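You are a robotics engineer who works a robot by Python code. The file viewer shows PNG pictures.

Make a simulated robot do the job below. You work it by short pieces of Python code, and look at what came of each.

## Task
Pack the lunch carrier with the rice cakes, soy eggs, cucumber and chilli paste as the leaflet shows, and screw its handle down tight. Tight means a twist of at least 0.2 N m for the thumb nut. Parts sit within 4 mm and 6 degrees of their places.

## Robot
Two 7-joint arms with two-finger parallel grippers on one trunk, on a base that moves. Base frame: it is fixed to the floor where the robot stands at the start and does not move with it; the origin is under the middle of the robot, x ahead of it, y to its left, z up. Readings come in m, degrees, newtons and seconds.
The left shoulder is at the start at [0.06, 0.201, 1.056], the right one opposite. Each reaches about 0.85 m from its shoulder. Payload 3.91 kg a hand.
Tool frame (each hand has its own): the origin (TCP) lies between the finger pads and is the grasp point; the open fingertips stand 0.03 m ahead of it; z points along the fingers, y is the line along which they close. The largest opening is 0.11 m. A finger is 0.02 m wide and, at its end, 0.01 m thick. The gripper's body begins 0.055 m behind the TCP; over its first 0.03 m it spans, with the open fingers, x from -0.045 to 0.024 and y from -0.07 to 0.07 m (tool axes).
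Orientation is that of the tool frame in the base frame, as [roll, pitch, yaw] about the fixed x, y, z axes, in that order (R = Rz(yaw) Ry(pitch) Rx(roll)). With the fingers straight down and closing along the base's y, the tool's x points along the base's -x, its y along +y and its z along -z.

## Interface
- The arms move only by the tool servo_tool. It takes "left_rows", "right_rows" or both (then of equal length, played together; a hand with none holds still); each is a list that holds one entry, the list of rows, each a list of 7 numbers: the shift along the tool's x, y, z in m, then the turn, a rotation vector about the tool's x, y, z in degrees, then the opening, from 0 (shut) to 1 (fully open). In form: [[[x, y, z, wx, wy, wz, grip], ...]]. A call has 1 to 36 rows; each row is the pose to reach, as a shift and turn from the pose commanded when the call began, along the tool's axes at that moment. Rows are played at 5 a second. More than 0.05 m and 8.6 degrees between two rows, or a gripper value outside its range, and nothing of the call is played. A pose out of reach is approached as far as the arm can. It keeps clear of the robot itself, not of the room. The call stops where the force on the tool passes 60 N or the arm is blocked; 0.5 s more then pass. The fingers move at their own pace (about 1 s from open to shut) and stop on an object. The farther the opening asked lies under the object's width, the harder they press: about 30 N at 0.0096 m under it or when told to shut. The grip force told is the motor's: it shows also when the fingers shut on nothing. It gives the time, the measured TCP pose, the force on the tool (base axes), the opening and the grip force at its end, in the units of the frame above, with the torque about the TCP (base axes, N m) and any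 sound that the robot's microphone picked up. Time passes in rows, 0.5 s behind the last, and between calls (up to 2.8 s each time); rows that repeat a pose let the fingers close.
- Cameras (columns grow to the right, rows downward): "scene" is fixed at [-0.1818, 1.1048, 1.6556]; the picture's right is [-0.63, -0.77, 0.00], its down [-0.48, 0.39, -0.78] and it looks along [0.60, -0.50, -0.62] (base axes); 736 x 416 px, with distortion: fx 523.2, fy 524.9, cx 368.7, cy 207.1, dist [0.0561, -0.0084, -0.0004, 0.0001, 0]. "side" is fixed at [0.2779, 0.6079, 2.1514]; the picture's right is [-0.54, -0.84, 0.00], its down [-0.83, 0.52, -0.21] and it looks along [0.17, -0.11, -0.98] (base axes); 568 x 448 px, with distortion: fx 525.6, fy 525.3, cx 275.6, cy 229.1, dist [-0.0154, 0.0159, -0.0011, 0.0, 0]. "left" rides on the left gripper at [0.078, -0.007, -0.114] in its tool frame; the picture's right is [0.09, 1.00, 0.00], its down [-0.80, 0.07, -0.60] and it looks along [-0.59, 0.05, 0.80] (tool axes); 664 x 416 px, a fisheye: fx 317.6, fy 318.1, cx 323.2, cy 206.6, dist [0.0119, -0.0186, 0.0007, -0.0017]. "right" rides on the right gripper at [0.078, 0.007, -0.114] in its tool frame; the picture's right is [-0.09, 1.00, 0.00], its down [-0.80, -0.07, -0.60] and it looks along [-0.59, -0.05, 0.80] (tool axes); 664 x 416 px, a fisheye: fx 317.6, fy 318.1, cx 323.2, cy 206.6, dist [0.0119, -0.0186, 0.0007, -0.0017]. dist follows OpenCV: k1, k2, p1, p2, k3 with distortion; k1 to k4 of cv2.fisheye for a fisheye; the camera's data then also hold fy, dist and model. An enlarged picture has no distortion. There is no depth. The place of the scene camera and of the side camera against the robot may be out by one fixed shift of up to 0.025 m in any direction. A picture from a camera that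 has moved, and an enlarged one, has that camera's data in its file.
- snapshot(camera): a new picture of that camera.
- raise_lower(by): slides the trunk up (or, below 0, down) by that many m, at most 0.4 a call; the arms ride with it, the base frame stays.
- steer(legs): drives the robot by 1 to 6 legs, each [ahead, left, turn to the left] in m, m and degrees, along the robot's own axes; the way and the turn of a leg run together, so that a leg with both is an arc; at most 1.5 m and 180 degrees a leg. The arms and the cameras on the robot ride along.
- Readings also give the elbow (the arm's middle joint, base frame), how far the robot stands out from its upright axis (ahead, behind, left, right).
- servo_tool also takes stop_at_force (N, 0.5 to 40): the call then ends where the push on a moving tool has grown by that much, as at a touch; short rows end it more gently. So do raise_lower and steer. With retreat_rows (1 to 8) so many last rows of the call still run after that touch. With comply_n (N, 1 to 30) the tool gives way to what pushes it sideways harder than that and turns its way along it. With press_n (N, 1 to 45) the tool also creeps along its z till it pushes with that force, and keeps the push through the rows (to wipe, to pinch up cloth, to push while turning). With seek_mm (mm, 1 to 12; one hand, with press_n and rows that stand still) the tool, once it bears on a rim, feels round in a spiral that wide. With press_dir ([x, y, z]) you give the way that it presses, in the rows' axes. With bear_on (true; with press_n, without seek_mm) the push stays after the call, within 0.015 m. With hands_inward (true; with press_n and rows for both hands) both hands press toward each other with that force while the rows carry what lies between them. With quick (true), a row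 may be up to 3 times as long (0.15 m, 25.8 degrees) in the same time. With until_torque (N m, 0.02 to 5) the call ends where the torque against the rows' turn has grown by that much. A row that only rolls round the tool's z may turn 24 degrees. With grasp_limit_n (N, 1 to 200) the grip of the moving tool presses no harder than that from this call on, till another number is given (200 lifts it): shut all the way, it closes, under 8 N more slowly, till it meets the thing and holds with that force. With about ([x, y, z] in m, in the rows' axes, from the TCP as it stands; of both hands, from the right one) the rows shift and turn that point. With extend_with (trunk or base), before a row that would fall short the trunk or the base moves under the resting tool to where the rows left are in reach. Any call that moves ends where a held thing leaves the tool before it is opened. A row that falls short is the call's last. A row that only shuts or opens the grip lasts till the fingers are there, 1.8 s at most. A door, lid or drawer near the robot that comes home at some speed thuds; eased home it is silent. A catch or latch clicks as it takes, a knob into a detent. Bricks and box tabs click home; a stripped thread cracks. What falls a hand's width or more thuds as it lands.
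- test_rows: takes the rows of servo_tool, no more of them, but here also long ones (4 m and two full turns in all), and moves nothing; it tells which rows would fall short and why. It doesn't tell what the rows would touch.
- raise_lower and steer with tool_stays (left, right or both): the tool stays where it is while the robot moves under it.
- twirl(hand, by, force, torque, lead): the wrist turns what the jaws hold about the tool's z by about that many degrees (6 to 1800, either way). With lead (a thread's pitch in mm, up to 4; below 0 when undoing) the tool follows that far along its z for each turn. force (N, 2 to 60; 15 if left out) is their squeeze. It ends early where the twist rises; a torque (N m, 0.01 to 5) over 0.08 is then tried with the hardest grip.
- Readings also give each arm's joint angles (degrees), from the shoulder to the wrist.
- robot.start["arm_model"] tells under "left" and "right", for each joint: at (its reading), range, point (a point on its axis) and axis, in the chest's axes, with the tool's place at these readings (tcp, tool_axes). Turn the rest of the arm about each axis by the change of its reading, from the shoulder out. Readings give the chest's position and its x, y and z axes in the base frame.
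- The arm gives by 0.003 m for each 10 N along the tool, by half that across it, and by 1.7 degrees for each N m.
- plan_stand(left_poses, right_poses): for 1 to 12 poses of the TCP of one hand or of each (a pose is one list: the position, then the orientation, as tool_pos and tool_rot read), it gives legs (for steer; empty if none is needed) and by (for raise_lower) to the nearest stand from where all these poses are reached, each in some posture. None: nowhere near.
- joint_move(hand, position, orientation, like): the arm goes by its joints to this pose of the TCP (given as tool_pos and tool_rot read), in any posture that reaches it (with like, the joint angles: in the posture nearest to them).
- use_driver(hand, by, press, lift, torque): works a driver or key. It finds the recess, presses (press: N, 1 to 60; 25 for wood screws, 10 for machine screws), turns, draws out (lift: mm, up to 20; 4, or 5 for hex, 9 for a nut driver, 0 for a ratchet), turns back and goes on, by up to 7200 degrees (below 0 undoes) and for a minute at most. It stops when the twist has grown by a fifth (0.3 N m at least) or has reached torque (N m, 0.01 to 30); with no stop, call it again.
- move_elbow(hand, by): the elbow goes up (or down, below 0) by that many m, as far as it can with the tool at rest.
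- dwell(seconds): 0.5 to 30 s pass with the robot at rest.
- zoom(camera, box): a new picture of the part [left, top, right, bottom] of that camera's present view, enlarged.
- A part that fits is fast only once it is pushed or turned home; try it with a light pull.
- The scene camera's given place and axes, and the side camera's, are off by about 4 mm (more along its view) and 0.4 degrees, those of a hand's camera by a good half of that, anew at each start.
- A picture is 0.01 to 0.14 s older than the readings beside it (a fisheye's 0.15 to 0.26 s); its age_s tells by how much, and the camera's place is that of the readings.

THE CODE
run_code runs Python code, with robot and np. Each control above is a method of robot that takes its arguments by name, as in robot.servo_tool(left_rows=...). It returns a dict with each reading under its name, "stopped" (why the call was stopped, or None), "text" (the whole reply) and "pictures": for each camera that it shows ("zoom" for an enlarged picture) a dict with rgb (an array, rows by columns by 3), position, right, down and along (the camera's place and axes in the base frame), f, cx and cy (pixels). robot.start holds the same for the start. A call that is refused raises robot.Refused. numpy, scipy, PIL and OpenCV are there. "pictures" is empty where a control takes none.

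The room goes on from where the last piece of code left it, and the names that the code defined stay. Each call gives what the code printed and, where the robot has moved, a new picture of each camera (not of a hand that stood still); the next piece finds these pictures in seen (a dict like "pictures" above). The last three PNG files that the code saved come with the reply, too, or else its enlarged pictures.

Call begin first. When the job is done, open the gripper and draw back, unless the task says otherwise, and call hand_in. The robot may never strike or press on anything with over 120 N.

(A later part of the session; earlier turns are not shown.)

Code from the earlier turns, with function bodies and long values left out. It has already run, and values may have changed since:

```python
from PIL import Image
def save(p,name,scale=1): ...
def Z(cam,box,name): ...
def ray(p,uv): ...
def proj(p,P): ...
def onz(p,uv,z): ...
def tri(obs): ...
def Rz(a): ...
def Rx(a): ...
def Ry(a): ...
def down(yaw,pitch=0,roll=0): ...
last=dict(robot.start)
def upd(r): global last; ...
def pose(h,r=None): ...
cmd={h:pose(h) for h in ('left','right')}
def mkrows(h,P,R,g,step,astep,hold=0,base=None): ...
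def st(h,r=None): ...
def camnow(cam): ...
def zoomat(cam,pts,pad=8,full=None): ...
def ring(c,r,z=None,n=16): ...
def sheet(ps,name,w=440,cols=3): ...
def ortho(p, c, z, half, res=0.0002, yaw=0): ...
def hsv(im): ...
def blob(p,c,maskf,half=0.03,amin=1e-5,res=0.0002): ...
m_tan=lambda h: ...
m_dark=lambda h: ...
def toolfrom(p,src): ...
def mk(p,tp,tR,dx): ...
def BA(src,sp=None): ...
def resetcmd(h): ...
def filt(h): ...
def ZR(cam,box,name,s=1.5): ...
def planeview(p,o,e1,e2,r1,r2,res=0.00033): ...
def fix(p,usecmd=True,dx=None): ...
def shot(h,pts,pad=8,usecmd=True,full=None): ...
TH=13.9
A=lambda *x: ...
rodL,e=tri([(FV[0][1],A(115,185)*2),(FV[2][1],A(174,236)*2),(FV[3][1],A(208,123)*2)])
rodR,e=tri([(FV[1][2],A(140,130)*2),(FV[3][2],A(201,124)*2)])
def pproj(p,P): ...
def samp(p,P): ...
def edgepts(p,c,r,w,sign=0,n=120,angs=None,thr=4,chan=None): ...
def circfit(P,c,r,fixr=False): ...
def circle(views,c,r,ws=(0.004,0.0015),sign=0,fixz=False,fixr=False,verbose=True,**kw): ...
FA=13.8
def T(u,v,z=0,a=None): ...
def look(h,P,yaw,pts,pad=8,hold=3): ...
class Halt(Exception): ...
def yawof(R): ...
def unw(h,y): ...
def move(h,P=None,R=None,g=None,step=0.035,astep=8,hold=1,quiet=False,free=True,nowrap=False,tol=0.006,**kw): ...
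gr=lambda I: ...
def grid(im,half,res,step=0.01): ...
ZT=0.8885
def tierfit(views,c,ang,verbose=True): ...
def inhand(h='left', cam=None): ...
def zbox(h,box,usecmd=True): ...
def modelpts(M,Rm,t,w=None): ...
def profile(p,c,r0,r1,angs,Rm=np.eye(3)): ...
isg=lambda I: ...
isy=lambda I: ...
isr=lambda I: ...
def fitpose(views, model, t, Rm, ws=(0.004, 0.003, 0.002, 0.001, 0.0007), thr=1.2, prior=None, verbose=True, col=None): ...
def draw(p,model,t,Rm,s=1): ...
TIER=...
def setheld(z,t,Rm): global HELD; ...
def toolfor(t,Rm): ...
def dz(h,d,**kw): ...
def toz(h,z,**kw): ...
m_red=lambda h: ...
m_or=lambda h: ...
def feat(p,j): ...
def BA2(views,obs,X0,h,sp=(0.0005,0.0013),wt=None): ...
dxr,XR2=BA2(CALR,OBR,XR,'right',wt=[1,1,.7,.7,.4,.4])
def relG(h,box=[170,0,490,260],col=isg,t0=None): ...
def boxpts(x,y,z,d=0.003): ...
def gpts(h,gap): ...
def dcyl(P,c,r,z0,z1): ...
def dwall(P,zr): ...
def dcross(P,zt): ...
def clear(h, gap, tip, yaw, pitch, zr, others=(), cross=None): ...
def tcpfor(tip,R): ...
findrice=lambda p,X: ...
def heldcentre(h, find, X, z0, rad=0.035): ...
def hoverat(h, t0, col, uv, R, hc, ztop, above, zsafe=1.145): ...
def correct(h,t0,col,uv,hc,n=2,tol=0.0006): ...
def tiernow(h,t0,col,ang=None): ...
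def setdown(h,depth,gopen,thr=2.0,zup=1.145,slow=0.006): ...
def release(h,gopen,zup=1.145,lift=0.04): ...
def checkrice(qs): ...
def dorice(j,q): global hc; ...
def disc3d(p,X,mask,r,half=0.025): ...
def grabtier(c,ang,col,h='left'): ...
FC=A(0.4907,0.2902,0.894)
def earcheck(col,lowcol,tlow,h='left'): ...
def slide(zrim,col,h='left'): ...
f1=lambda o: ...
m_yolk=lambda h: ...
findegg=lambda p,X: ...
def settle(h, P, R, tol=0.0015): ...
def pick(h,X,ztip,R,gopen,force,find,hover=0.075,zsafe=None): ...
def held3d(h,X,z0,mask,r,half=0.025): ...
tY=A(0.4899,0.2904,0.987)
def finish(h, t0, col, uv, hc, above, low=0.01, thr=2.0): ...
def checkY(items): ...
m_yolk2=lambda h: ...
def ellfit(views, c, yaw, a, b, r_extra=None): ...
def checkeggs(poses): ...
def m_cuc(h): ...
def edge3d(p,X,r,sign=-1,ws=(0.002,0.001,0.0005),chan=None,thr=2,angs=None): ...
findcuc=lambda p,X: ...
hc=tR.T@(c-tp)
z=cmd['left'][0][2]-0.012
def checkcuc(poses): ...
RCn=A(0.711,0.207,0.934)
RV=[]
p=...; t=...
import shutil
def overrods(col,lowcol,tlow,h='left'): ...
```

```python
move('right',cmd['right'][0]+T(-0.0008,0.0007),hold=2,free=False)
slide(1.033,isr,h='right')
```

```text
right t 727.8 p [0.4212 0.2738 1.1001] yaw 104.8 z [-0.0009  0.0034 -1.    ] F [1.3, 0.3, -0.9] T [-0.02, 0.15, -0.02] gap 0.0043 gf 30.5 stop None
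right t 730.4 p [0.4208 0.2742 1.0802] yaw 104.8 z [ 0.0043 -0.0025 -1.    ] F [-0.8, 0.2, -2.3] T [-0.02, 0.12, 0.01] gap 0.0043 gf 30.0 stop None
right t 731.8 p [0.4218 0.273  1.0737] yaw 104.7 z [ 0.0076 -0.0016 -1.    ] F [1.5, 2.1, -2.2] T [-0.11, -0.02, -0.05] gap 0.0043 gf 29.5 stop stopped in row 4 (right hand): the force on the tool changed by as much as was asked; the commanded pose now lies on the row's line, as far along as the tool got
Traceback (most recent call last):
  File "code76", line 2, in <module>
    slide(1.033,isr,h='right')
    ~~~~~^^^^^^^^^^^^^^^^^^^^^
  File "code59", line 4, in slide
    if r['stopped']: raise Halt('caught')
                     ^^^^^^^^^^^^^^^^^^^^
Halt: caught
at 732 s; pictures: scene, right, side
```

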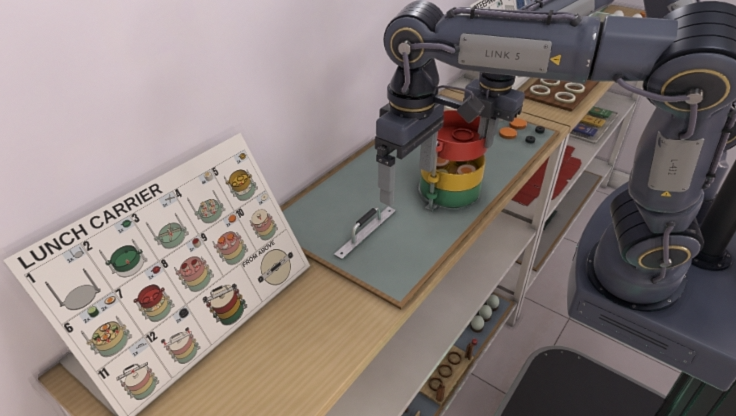

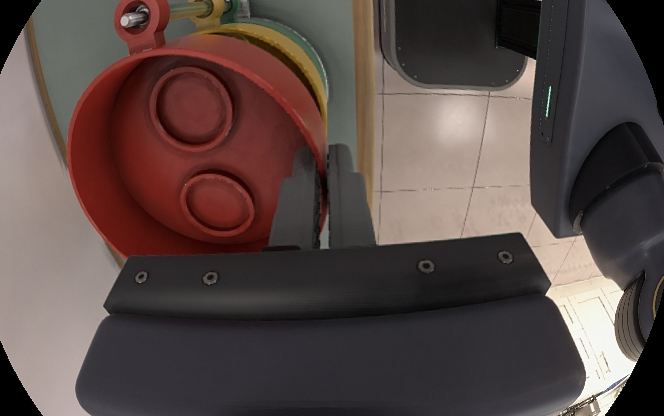

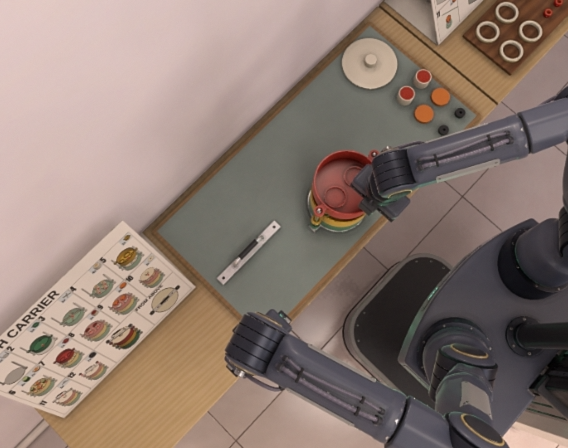

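```python
r=upd(robot.dwell(seconds=1.5)); print(r['right_mean force'],r['right_torque'])
move('left',[0.20,0.66,1.22],TH,quiet=True)
z1=zbox('right',[60,0,340,260]); tp,tR=z1['tool']; t,Rm=fitpose([z1],TIER,tp+tR@HELD[0],tR@HELD[1],col=isr)
sheet([zbox('right',[100,0,190,70]),zoomat('side',[rodL],pad=16),zoomat('side',[rodR],pad=16),zoomat('scene',[rodL],pad=25)],'a.png',w=600,cols=2)
```

```text
[2.52, 2.55, -1.4] [0.0, -0.05, -0.02]
pose [0.4896 0.2899 1.0687] rpy [-0.09 -0.42 13.86] inl 221 / 281 rms 0.112
at 735 s; pictures: scene, left, side, a.png
```

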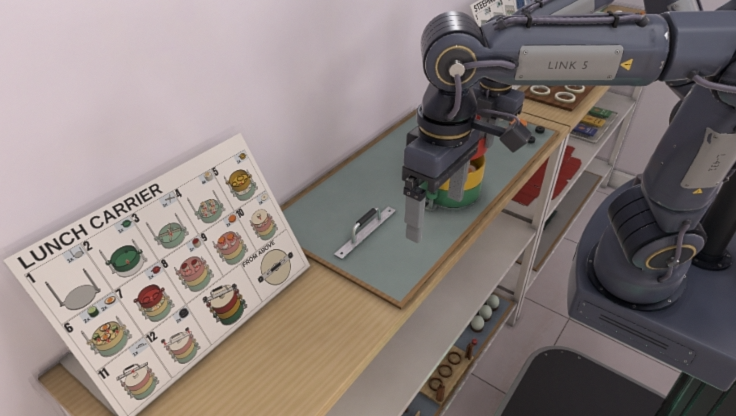

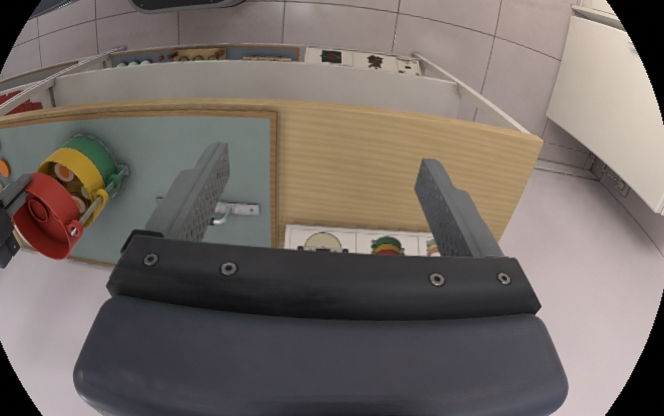

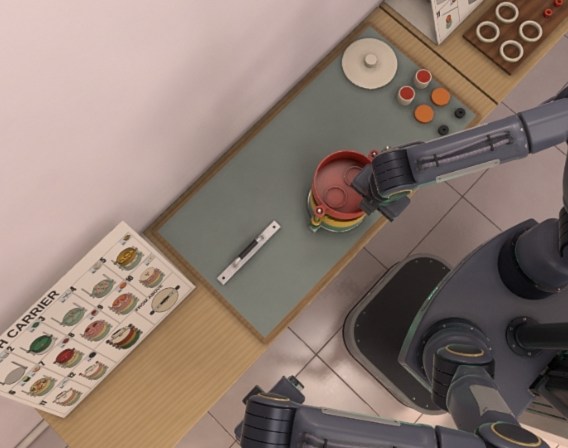

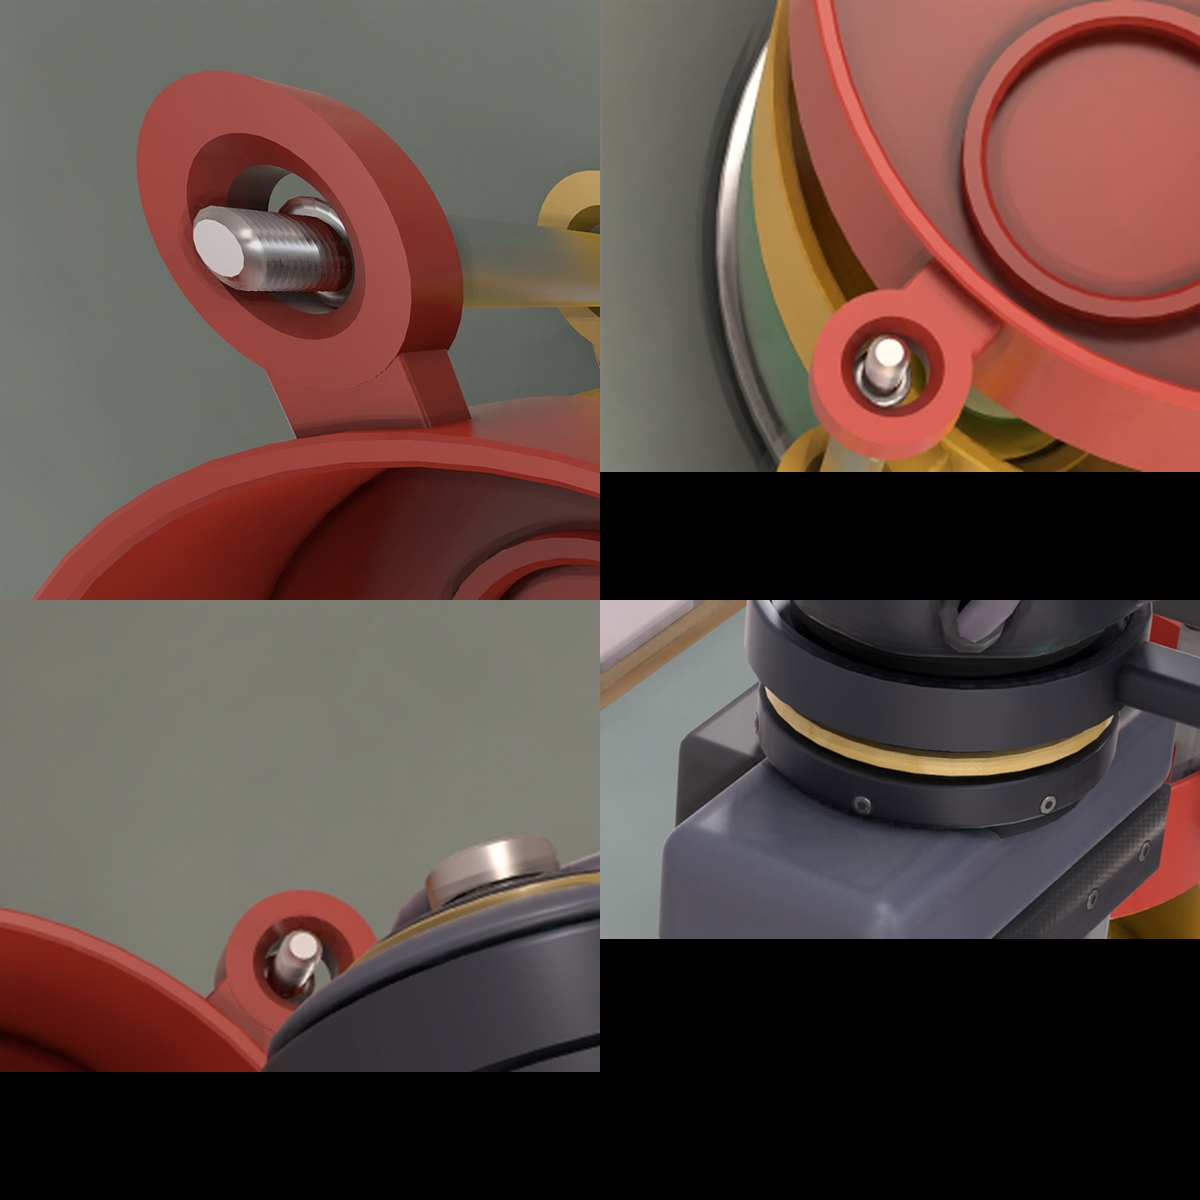

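```python
def relax(h,W,n=3,lim=0.6):
    for i in range(n):
        r=upd(robot.dwell(seconds=1.2)); F=A(*r[h+'_mean force']); print('  F',F,r[h+'_torque'])
        f=F[:2]; m=np.linalg.norm(f)
        if m<lim: return
        d=f/m*min(0.0016,0.0005+0.0003*m); move(h,cmd[h][0]+A(d[0],d[1],0),hold=2,free=False,quiet=True)
h='right'; zt=1.033+HELD[0][2]
relax(h,2)
for k in range(4):
    r=toz(h,zt+0.007,step=0.0015,stop_at_force=3.5,free=False); relax(h,2)
    if not r['stopped']: break
r=toz(h,zt-0.008,step=0.0008,stop_at_force=3,free=False)
r=upd(robot.dwell(seconds=1)); print(r[h+'_mean force'],r[h+'_torque'])
z1=zbox(h,[60,0,340,260]); tp,tR=z1['tool']; t,Rm=fitpose([z1],TIER[:2],tp+tR@HELD[0],tR@HELD[1],col=isr,prior=(A(1,1,1),A(5,5,0.02))); save(z1,'a.png')
```

```text
F [ 2.31  1.79 -1.05] [-0.11, -0.01, 0.04]
  F [ 0.38 -0.09 -1.66] [-0.05, 0.11, 0.0]
right t 742.2 p [0.4218 0.2737 1.0477] yaw 104.8 z [ 0.0047 -0.0042 -1.    ] F [-0.3, 0.1, -2.2] T [-0.01, 0.14, 0.05] gap 0.0043 gf 30.0 stop None
  F [ 0.19 -0.1  -2.11] [-0.07, 0.14, 0.0]
right t 746.6 p [0.4213 0.2737 1.0387] yaw 104.7 z [ 0.006 -0.002 -1.   ] F [-0.7, -0.8, -1.1] T [0.05, 0.09, -0.04] gap 0.0043 gf 31.0 stop stopped in row 13 (right hand): the force on the tool changed by as much as was asked; the commanded pose now lies on the row's line, as far along as the tool got
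[-0.04, -1.02, -0.8] [0.05, 0.09, 0.0]
pose [0.4907 0.2913 1.0336] rpy [ 0.12 -0.28 13.74] inl 170 / 215 rms 0.127
at 748 s; pictures: scene, right, side, a.png
```

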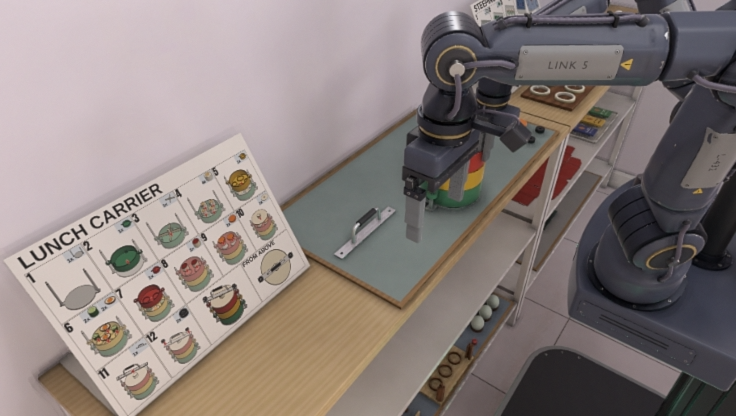

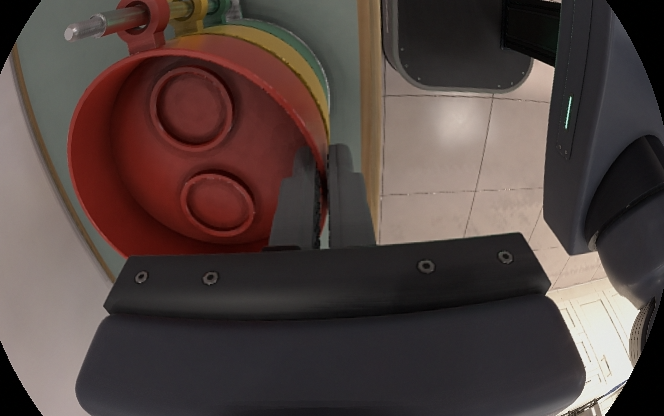

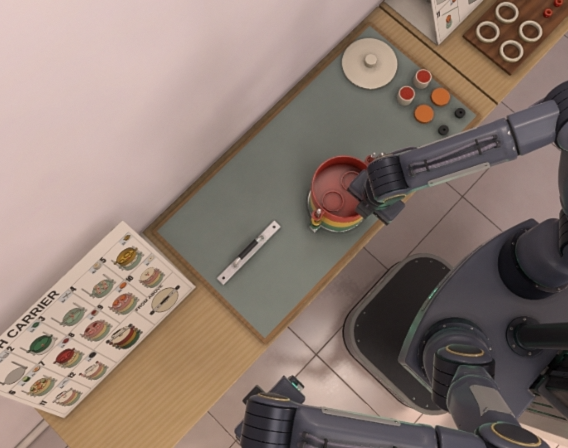

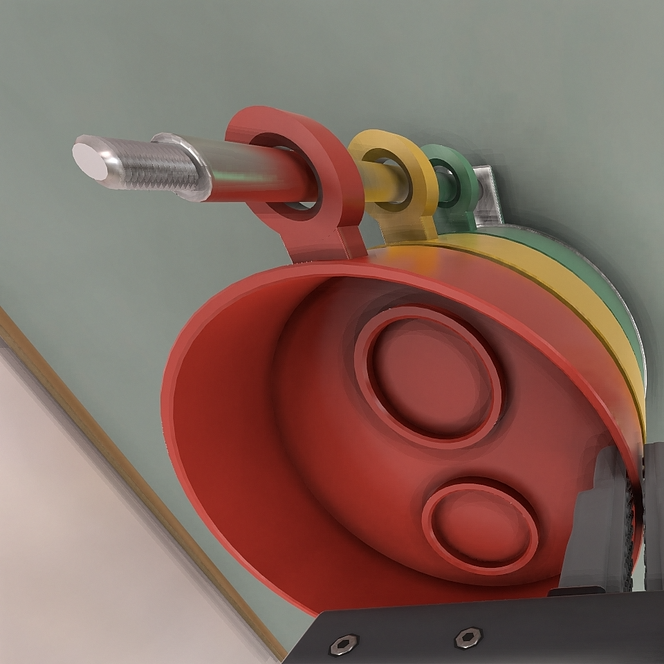

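```python
move('right',g=0.15,hold=3,free=False)
dz('right',0.04,step=0.008,stop_at_force=5); toz('right',1.16,step=0.02)
move('left',[0.30,0.70,1.32],TH,quiet=True)
tR_=A(0.4905,0.291,1.0335)
move('right',g=0.9,quiet=True)
for yaw,P in [(TH+90,tR_+T(0,0.02,0.15)),(TH,tR_+T(0.02,0,0.15))]:
    p=look('right',P,yaw,ring(tR_,0.1),pad=2); t,_=fitpose([p],TIER[:2],tR_,Rz(FA),col=isr,prior=(A(0.01,0.01,0.001),A(0.02,0.02,0.02)))
    cs=[circle([p],t+T(0,s*0.032,-0.035,FA),0.0213,ws=(0.0015,0.0007),fixz=True,sign=1,thr=1)[0] for s in (1,-1)]
    print([(Rz(-FA)@(c-t)*1000).round(1) for c in cs])
POT=XR2[:2]-[0,0,0.0012]; CAP=XR2[2:4]-[0,0,0.0012]
PV=[look('right',[0.60,-0.03,1.12],TH,np.r_[ring(POT[0],0.03),ring(POT[1],0.03),ring(CAP[0],0.03),ring(CAP[1],0.03)],pad=2),look('right',[0.50,-0.05,1.0],down(TH,-15),np.r_[ring(POT[0],0.03),ring(POT[1],0.03),ring(CAP[0],0.03),ring(CAP[1],0.03)],pad=2)]
for X in POT: circle(PV[:1],X,0.0179,ws=(0.001,0.0005),sign=1,fixz=True); circle(PV[:1],X,0.02,ws=(0.001,0.0005),sign=-1,fixz=True)
for X in CAP: circle(PV[:1],X,0.0233,ws=(0.001,0.0005),sign=-1,fixz=True)
sheet([p]+PV,'a.png',w=664,cols=2)
```

```text
right t 748.9 p [0.4218 0.2735 1.0389] yaw 104.7 z [ 0.0043 -0.0025 -1.    ] F [1.0, -0.1, -0.5] T [0.01, -0.03, -0.02] gap 0.0162 gf 0.2 stop None
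right t 750.9 p [0.421  0.2754 1.0796] yaw 104.7 z [ 0.0043 -0.0025 -1.    ] F [0.9, -0.6, -0.1] T [0.01, 0.0, 0.02] gap 0.0162 gf 0.0 stop None
right t 752.4 p [0.4207 0.2753 1.1585] yaw 104.8 z [ 0.0043 -0.0025 -1.    ] F [1.0, -0.2, -0.6] T [-0.03, 0.01, 0.01] gap 0.0162 gf 0.1 stop None
pose [0.4917 0.2912 1.0338] rpy [-0.   -0.01 13.8 ] inl 256 / 388 rms 0.105
circle [0.4844 0.3214 0.9988] r 0.0212 inl 105 / 120
circle [0.4987 0.2599 0.9988] r 0.0213 inl 108 / 120
[array([  0.,  31., -35.]), array([ -0.7, -32.1, -35. ])]
pose [0.4907 0.2904 1.0334] rpy [-0.  -0.  13.8] inl 285 / 381 rms 0.103
circle [0.4828 0.3207 0.9984] r 0.0212 inl 107 / 120
circle [0.4982 0.2594 0.9984] r 0.0219 inl 120 / 120
[array([ -0.4,  31.3, -35. ]), array([ -0.1, -31.9, -35. ])]
circle [ 0.6309 -0.01    0.9197] r 0.0179 inl 120 / 120
circle [ 0.6309 -0.01    0.9197] r 0.0199 inl 120 / 120
circle [ 0.6463 -0.073   0.9196] r 0.0179 inl 120 / 120
circle [ 0.6462 -0.073   0.9196] r 0.0199 inl 120 / 120
circle [ 0.5678 -0.0254  0.899 ] r 0.0238 inl 116 / 120
circle [ 0.5833 -0.0884  0.899 ] r 0.0237 inl 119 / 120
at 767 s; pictures: scene, right, left, side, a.png
```

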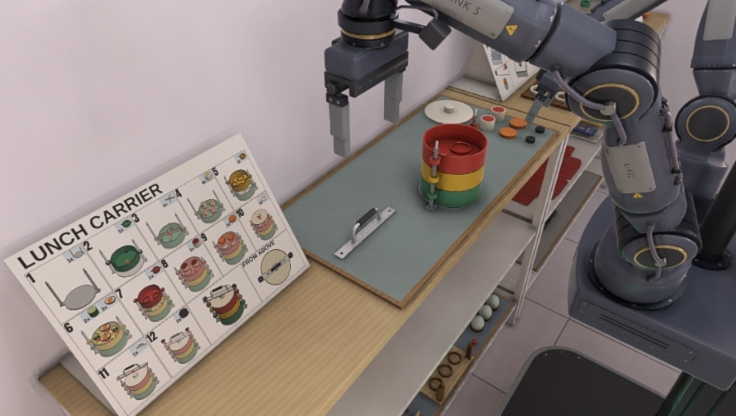

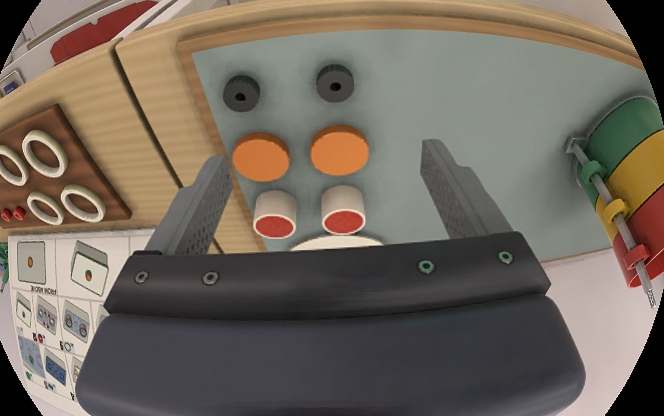

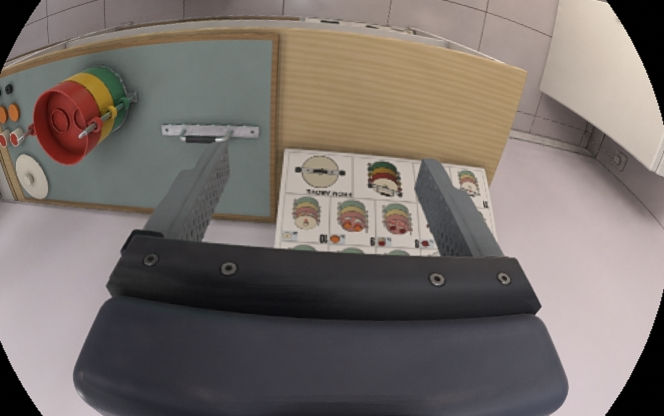

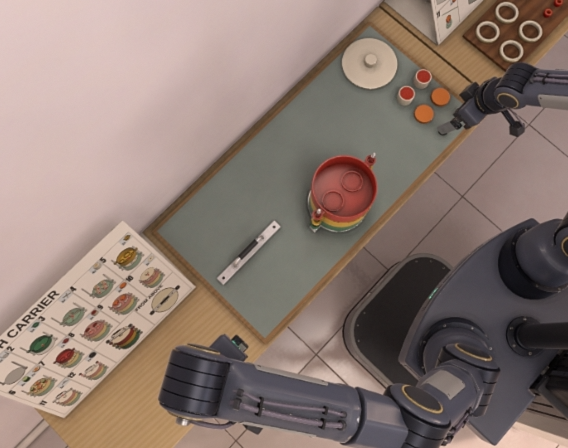

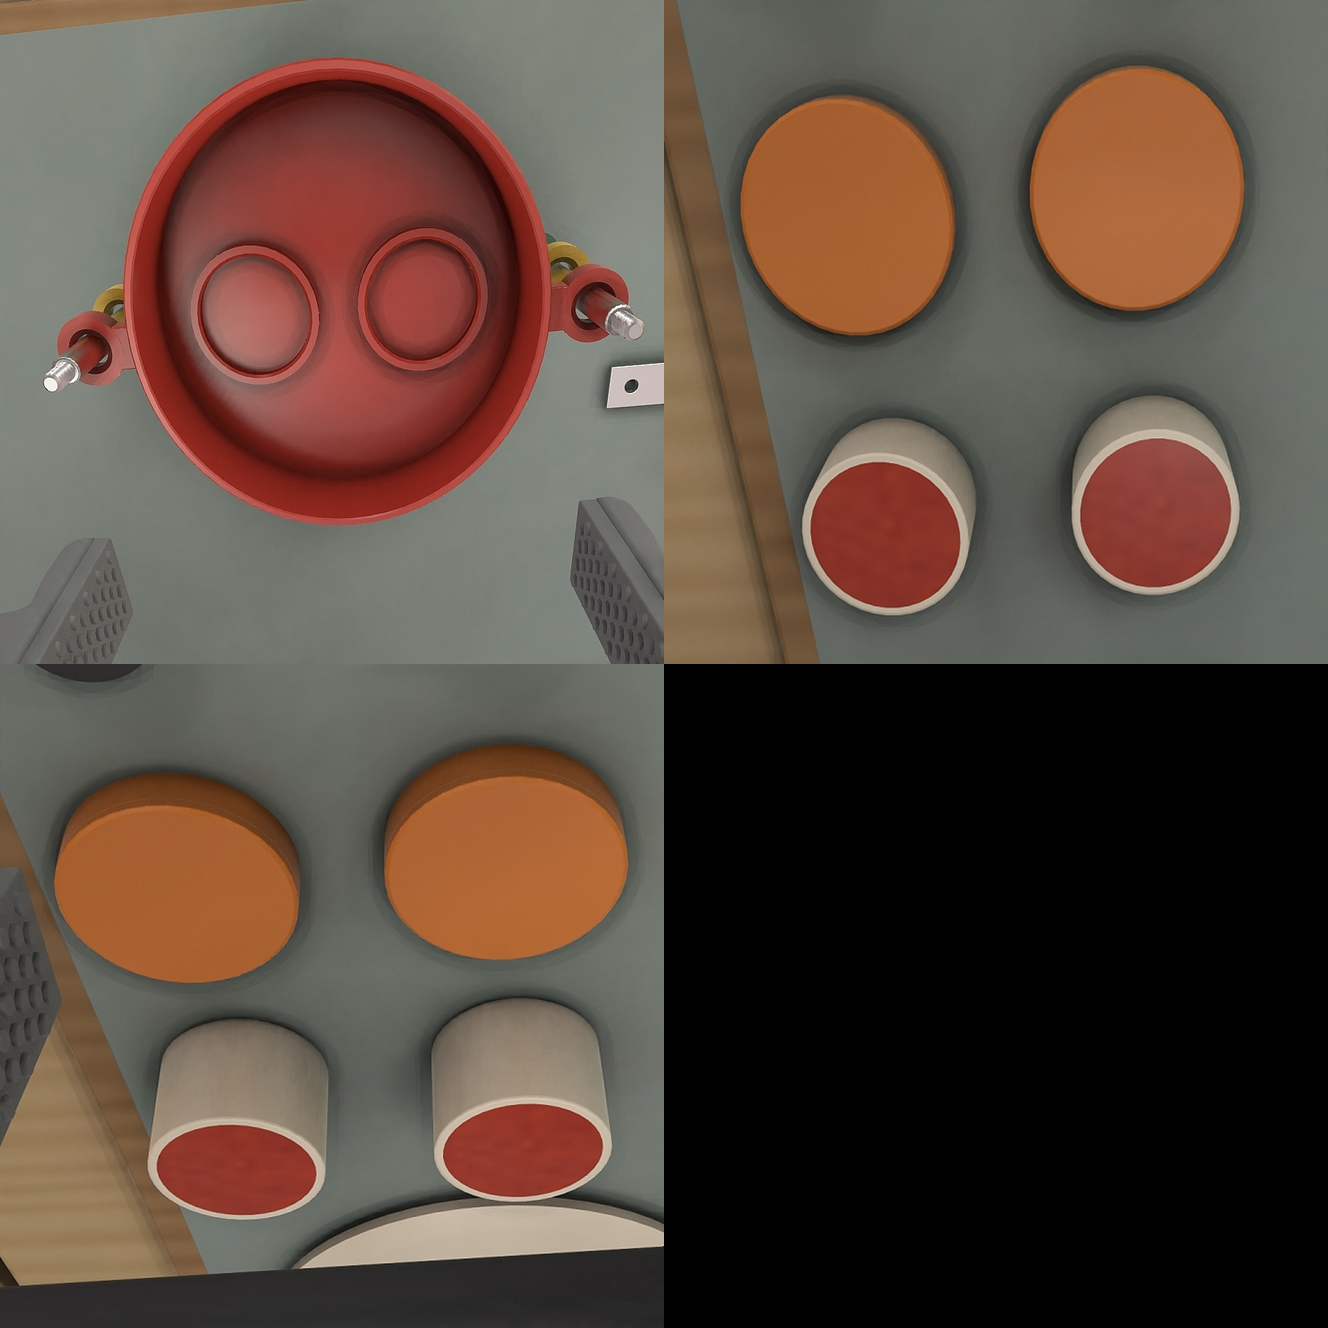

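```python
tR_=A(0.491,0.2907,1.0335); ZS=1.15
findpot=lambda p,X:circle([p],X,0.0179,ws=(0.0035,0.001,0.0005),sign=1,fixz=True,fixr=True)[0]
def dopot(j,s):
    global hc
    h='right'; toz(h,max(1.06,cmd[h][0][2]),quiet=True)
    X,z0=pick(h,POT[j],0.903,down(TH),0.052,10,findpot)
    Xh=X+[0,0,pose(h)[0][2]-z0]; p=shot(h,ring(Xh,0.033),pad=3); c=edge3d(p,Xh,0.0179,sign=1,ws=(0.002,0.001,0.0005)); tp,tR=p['tool']; hc=tR.T@(c-tp); print(c-Xh,hc); save(p,'b.png')
    p=hoverat(h,tR_,isr,(0,s*0.0316),down(FA+s*90),hc,1.0228,0.04,zsafe=ZS)
    r=dz(h,-0.028,step=0.003,hold=2,stop_at_force=2.5,quiet=True); assert not r['stopped']
    p=correct(h,tR_,isr,(0,s*0.0316),hc,n=2,tol=0.0005)
    z=cmd[h][0][2]-0.012
    r=toz(h,z-0.004,step=0.0007,stop_at_force=2,free=False); print('end mm',(pose(h)[0][2]-z)*1000)
    save(zbox(h,[200,20,460,260]),'a.png')
dopot(0,1)
```

```text
circle [ 0.631  -0.0093  0.9197] r 0.0179 inl 120 / 120
found [ 0.631  -0.0093  0.9197] shift mm [0.2 0.3 0. ]
  arm error mm [1.6 0.7 0.7]
right t 781.2 p [ 0.6318 -0.0084  0.9327] yaw 13.9 z [-0.0042 -0.0046 -1.    ] F [-0.2, 0.3, -0.7] T [-0.01, -0.01, -0.02] gap 0.0394 gf 8.4 stop None
right t 783.4 p [ 0.6323 -0.0098  0.9625] yaw 13.9 z [-0.0042 -0.0046 -1.    ] F [0.5, -0.1, -1.0] T [0.02, -0.01, 0.03] gap 0.0394 gf 8.2 stop None
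[-0.0002 -0.0006  0.0003] [ 0.0015 -0.0001  0.0133]
pose [0.4915 0.2909 1.0334] rpy [-0.01  0.   13.8 ] inl 194 / 304 rms 0.105
  error mm [-0.3  0.7  0. ]
pose [0.4911 0.2913 1.0338] rpy [-0.01 -0.   13.8 ] inl 197 / 309 rms 0.107
  error mm [-0.06 -0.33  0.  ]
pose [0.4907 0.291  1.0339] rpy [-0.01 -0.01 13.8 ] inl 208 / 332 rms 0.106
  error mm [ 0.19 -0.38  0.  ]
right t 804.5 p [0.4833 0.3237 1.0362] yaw 104.1 z [-0.0021  0.0013 -1.    ] F [-0.2, -0.4, -0.2] T [-0.03, 0.02, 0.0] gap 0.0394 gf 7.9 stop stopped in row 21 (right hand): the force on the tool changed by as much as was asked; the commanded pose now lies on the row's line, as far along as the tool got
end mm 0.007524823889326626
at 804 s; pictures: scene, right, side, b.png, a.png
```

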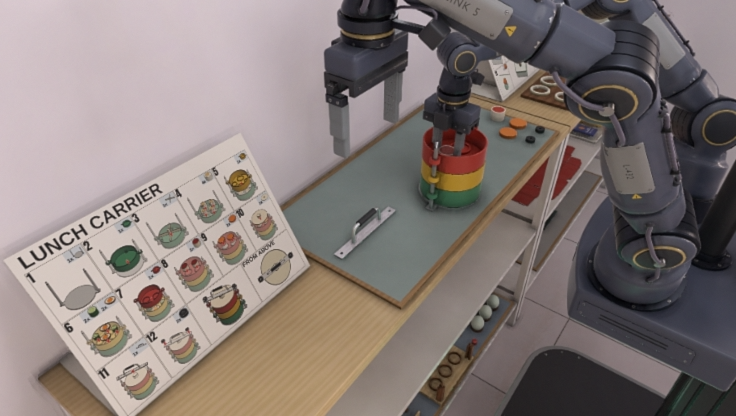

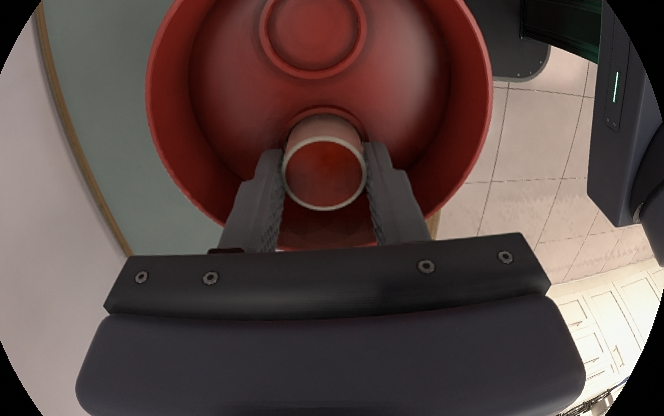

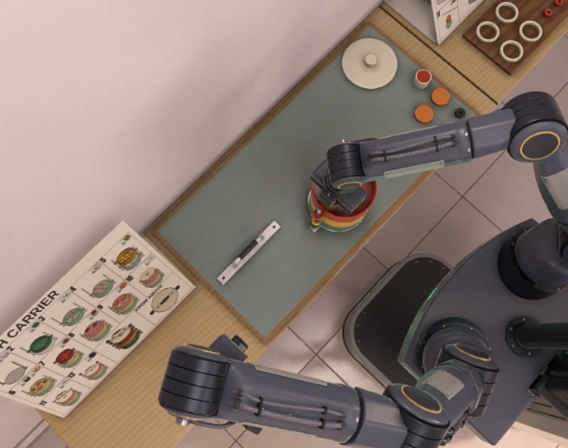

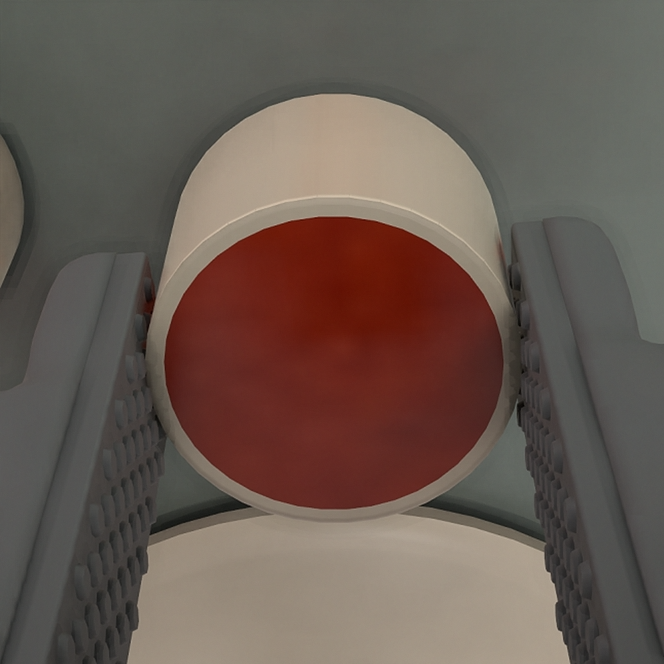

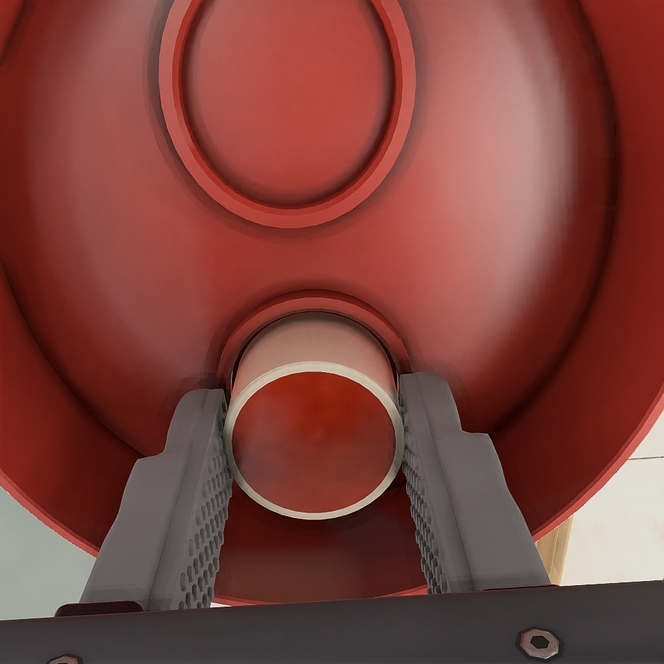

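```python
release('right',0.048,zup=ZS)
move('right',[0.58,0.03,ZS],TH,quiet=True)
dopot(1,-1)
```

```text
right t 805.9 p [0.4828 0.3235 1.0364] yaw 104.1 z [-0.0034 -0.0009 -1.    ] F [-0.1, 0.2, -0.6] T [-0.03, 0.01, 0.01] gap 0.0488 gf 0.1 stop None
circle [ 0.6468 -0.073   0.9196] r 0.0179 inl 120 / 120
found [ 0.6468 -0.073   0.9196] shift mm [ 0.7 -0.3  0. ]
  arm error mm [-1.2 -0.9  1.2]
right t 828.1 p [ 0.6462 -0.0736  0.931 ] yaw 13.9 z [ 0.003  -0.0047 -1.    ] F [0.8, -0.8, 1.5] T [-0.01, -0.04, 0.0] gap 0.0389 gf 8.2 stop None
right t 830.3 p [ 0.6473 -0.0735  0.9631] yaw 14.0 z [ 0.003  -0.0047 -1.    ] F [-0.3, -0.4, 0.3] T [0.03, 0.0, 0.0] gap 0.0389 gf 8.0 stop None
[ 0.0001 -0.0003 -0.0008] [ 0.0008 -0.0001  0.012 ]
pose [0.4909 0.2904 1.0339] rpy [ 0.01  0.   13.8 ] inl 221 / 309 rms 0.102
  error mm [-1.04 -0.13  0.  ]
pose [0.4912 0.2904 1.0338] rpy [ 0.01 -0.   13.8 ] inl 237 / 309 rms 0.103
  error mm [0.04 0.85 0.  ]
pose [0.4911 0.2908 1.0337] rpy [ 0.01  0.   13.8 ] inl 224 / 307 rms 0.103
  error mm [ 0.58 -0.33  0.  ]
pose [0.4914 0.2914 1.0342] rpy [ 0.  -0.  13.8] inl 229 / 323 rms 0.111
  error mm [ 0.88 -0.27  0.  ]
pose [0.4912 0.2908 1.0335] rpy [ 0.   0.  13.8] inl 218 / 324 rms 0.104
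  error mm [-0.1  -0.13  0.  ]
right t 854.1 p [0.4992 0.2595 1.0352] yaw -76.2 z [-0.0021  0.0013 -1.    ] F [-0.3, 0.7, 0.3] T [0.0, 0.02, -0.02] gap 0.0389 gf 8.3 stop stopped in row 21 (right hand): the force on the tool changed by as much as was asked; the commanded pose now lies on the row's line, as far along as the tool got
end mm 0.48902266559402996
at 854 s; pictures: scene, right, side, b.png, a.png
```

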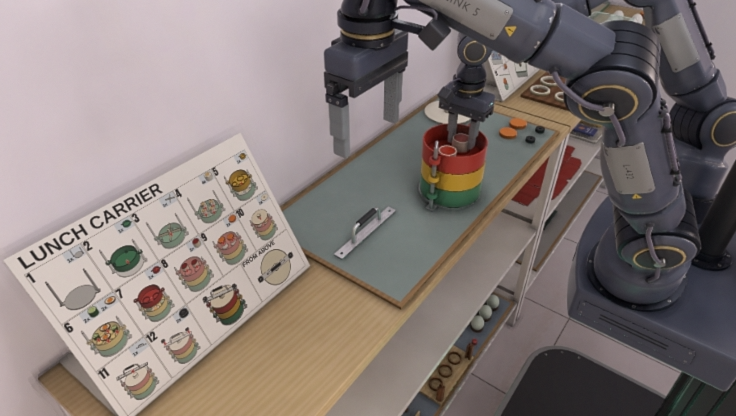

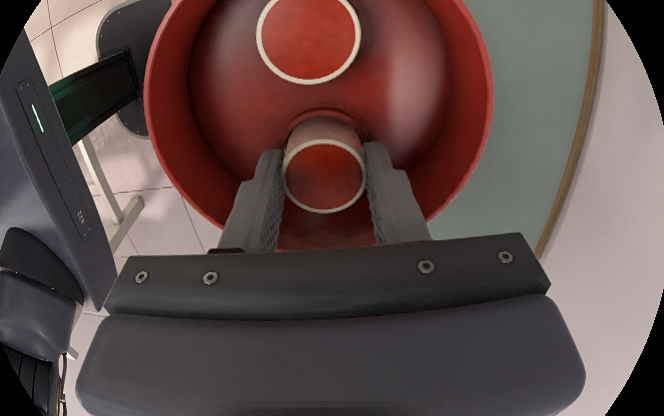

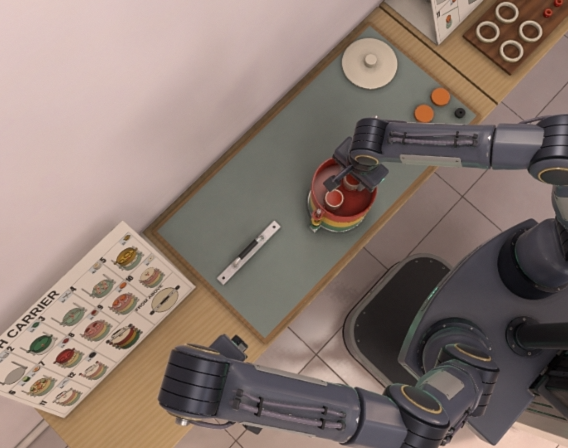

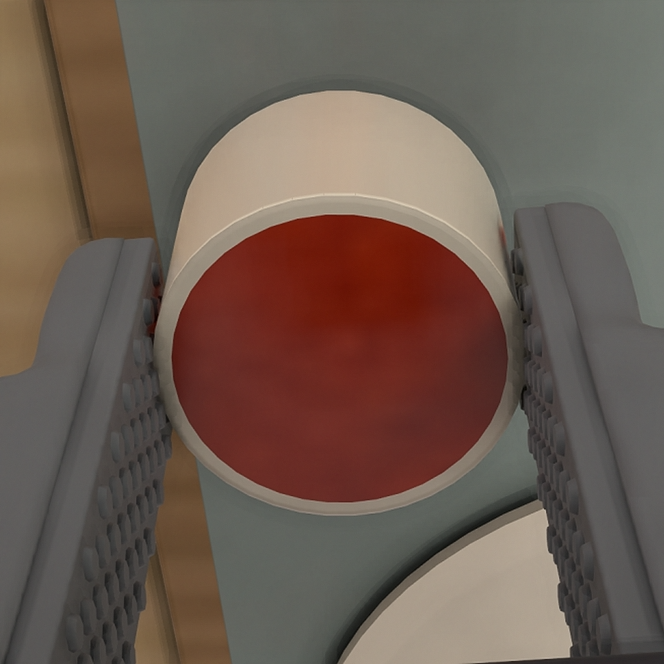

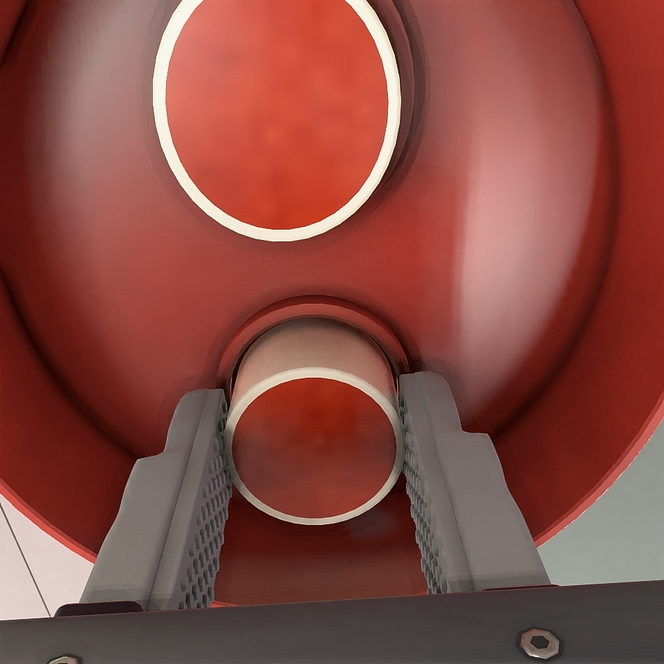

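```python
release('right',0.048,zup=ZS)
PU={1:[],-1:[]}
for yaw,P in [(TH-90,tR_+T(0,0.0,0.14)),(TH,tR_+T(0.0,0,0.14))]:
    move('right',P,yaw,g=0.9,quiet=True)
    p=look('right',P,yaw,ring(tR_,0.075),pad=2); t,_=fitpose([p],TIER[:2],tR_,Rz(FA),col=isr,prior=(A(0.01,0.01,0.001),A(0.02,0.02,0.02)))
    for s in (1,-1):
        c=edge3d(p,t+T(0,s*0.0316,-0.0107,FA),0.0179,sign=1); PU[s].append(Rz(-FA)@(c-t)); print(s,(PU[s][-1]*1000).round(1))
save(p,'c.png')
PU={s:np.mean(v,0) for s,v in PU.items()}
findcap=lambda p,X:blob(p,X,lambda h:(h[...,0]>5)&(h[...,0]<18)&(h[...,1]>130)&(h[...,2]>0.8*np.percentile(h[...,2][(h[...,0]>5)&(h[...,0]<18)&(h[...,1]>130)],60)),0.032,amin=1e-3)[1]
move('right',[0.56,0.03,ZS],TH+90,quiet=True)
X,z0=pick('right',CAP[0],0.8915,down(TH+90),0.058,10,findcap)
Xh=X+[0,0,pose('right')[0][2]-z0]; p=shot('right',ring(Xh,0.033),pad=3); tp,tR=p['tool']; print(tR.T@(Xh-tp))
Image.fromarray(grid(ortho(p,tp,Xh[2],0.033,0.0001,yawof(tR))[0],0.033,0.0001,0.005)).save('a.png')
```

```text
right t 855.7 p [0.4993 0.26   1.0355] yaw -76.2 z [-0.0017 -0.0004 -1.    ] F [-0.4, -0.5, 0.2] T [0.03, -0.02, 0.02] gap 0.048 gf 0.1 stop None
pose [0.4905 0.2911 1.0334] rpy [ 0.01 -0.   13.8 ] inl 289 / 388 rms 0.103
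1 [ -0.4  32.4 -10.9]
-1 [  0.3 -31.6 -10.8]
pose [0.4914 0.2914 1.0334] rpy [-0.    0.01 13.8 ] inl 309 / 392 rms 0.095
1 [ -0.6  32.3 -11. ]
-1 [  0.1 -31.7 -10.9]
found [ 0.5676 -0.024   0.899 ] shift mm [ 0.3  0.9 -0. ]
  arm error mm [-0.5  0.8 -1.6]
right t 884.1 p [ 0.5681 -0.0242  0.9215] yaw 103.7 z [ 0.0021 -0.0013 -1.    ] F [0.5, -0.3, 0.9] T [0.0, -0.02, -0.01] gap 0.0469 gf 8.6 stop None
right t 886.3 p [ 0.5667 -0.0241  0.9509] yaw 103.7 z [ 0.0021 -0.0013 -1.    ] F [0.1, -0.2, -0.9] T [0.0, -0.03, 0.0] gap 0.0469 gf 8.1 stop None
[ 0.0004 -0.0004  0.0228]
at 887 s; pictures: scene, right, side, c.png, a.png
```

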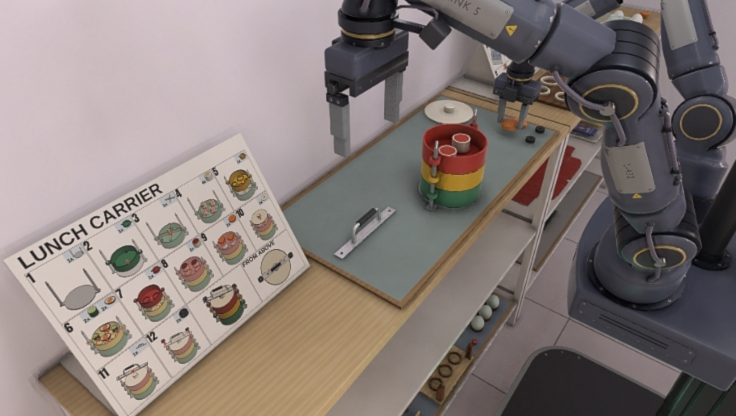

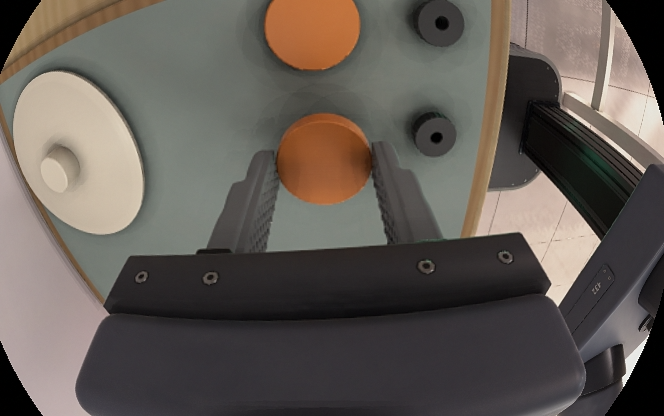

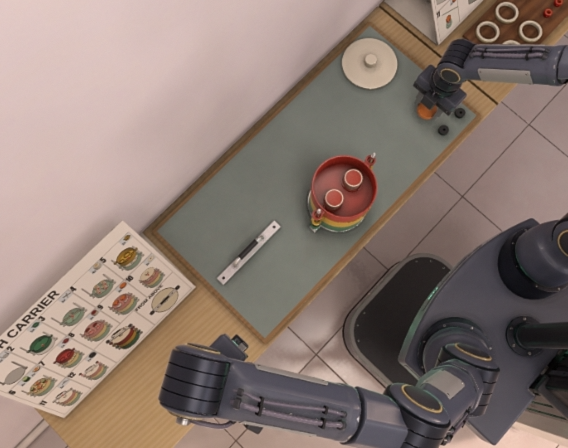

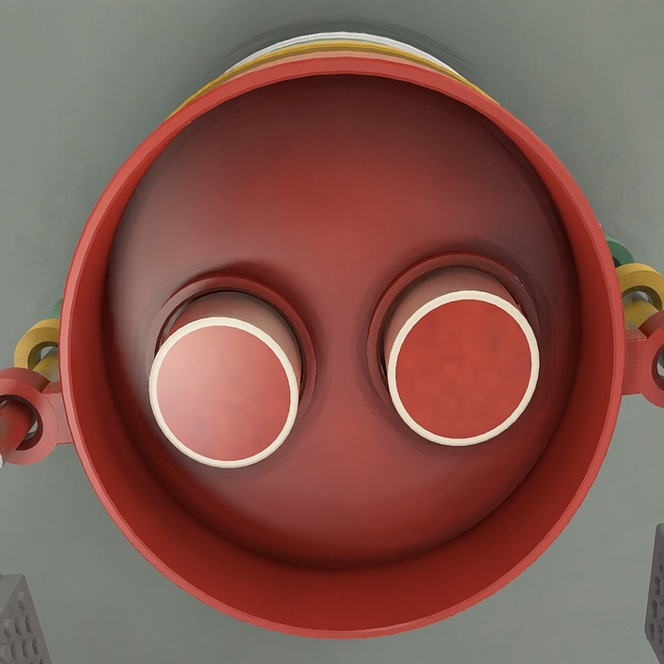

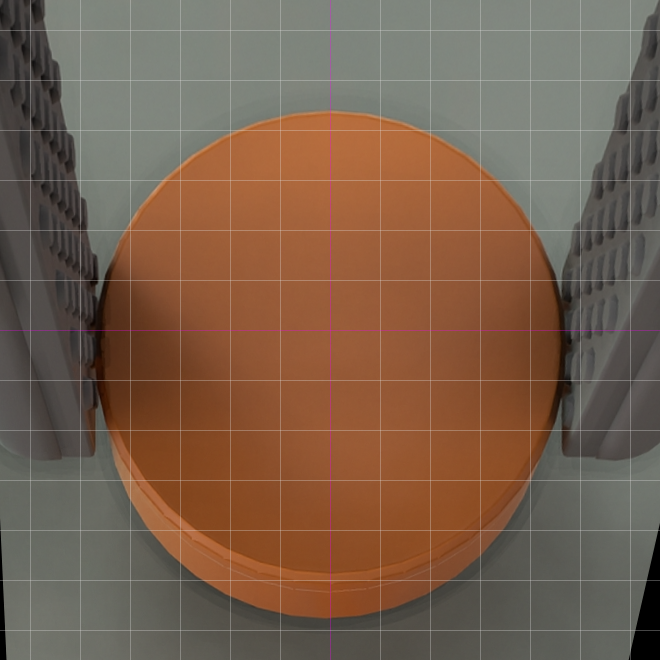

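```python
def docap(s,hc):
    h='right'; uv=(PU[s][0],PU[s][1])
    p=hoverat(h,tR_,isr,uv,down(FA+s*90),hc,1.0256,0.03,zsafe=ZS)
    r=dz(h,-0.018,step=0.003,hold=2,stop_at_force=2.5,quiet=True); assert not r['stopped']
    p=correct(h,tR_,isr,uv,hc,n=3,tol=0.0004)
    z=cmd[h][0][2]-0.012
    r=toz(h,z-0.004,step=0.0006,stop_at_force=2,free=False); print('end mm',(pose(h)[0][2]-z)*1000)
    r=upd(robot.dwell(seconds=1)); print(r[h+'_mean force'])
    save(zbox(h,[200,20,460,260]),'a.png')
docap(1,A(0.0013,-0.0001,0.0228))
```

```text
pose [0.4909 0.2918 1.0332] rpy [-0.  -0.  13.8] inl 193 / 329 rms 0.106
  error mm [0.37 0.91 0.  ]
pose [0.491  0.291  1.0333] rpy [-0.01 -0.   13.8 ] inl 203 / 326 rms 0.110
  error mm [0.2  0.31 0.  ]
pose [0.491  0.2909 1.0328] rpy [-0.  -0.  13.8] inl 224 / 326 rms 0.108
  error mm [-0.02  0.14  0.  ]
right t 908.0 p [0.4818 0.3227 1.0476] yaw 103.7 z [ 0.0021 -0.0013 -1.    ] F [1.9, -0.2, 0.9] T [-0.01, 0.02, 0.03] gap 0.0469 gf 8.0 stop stopped in row 28 (right hand): the force on the tool changed by as much as was asked; the commanded pose now lies on the row's line, as far along as the tool got
end mm -0.9989999999999721
[0.21, -0.13, 0.46]
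at 909 s; pictures: scene, right, side, a.png
```

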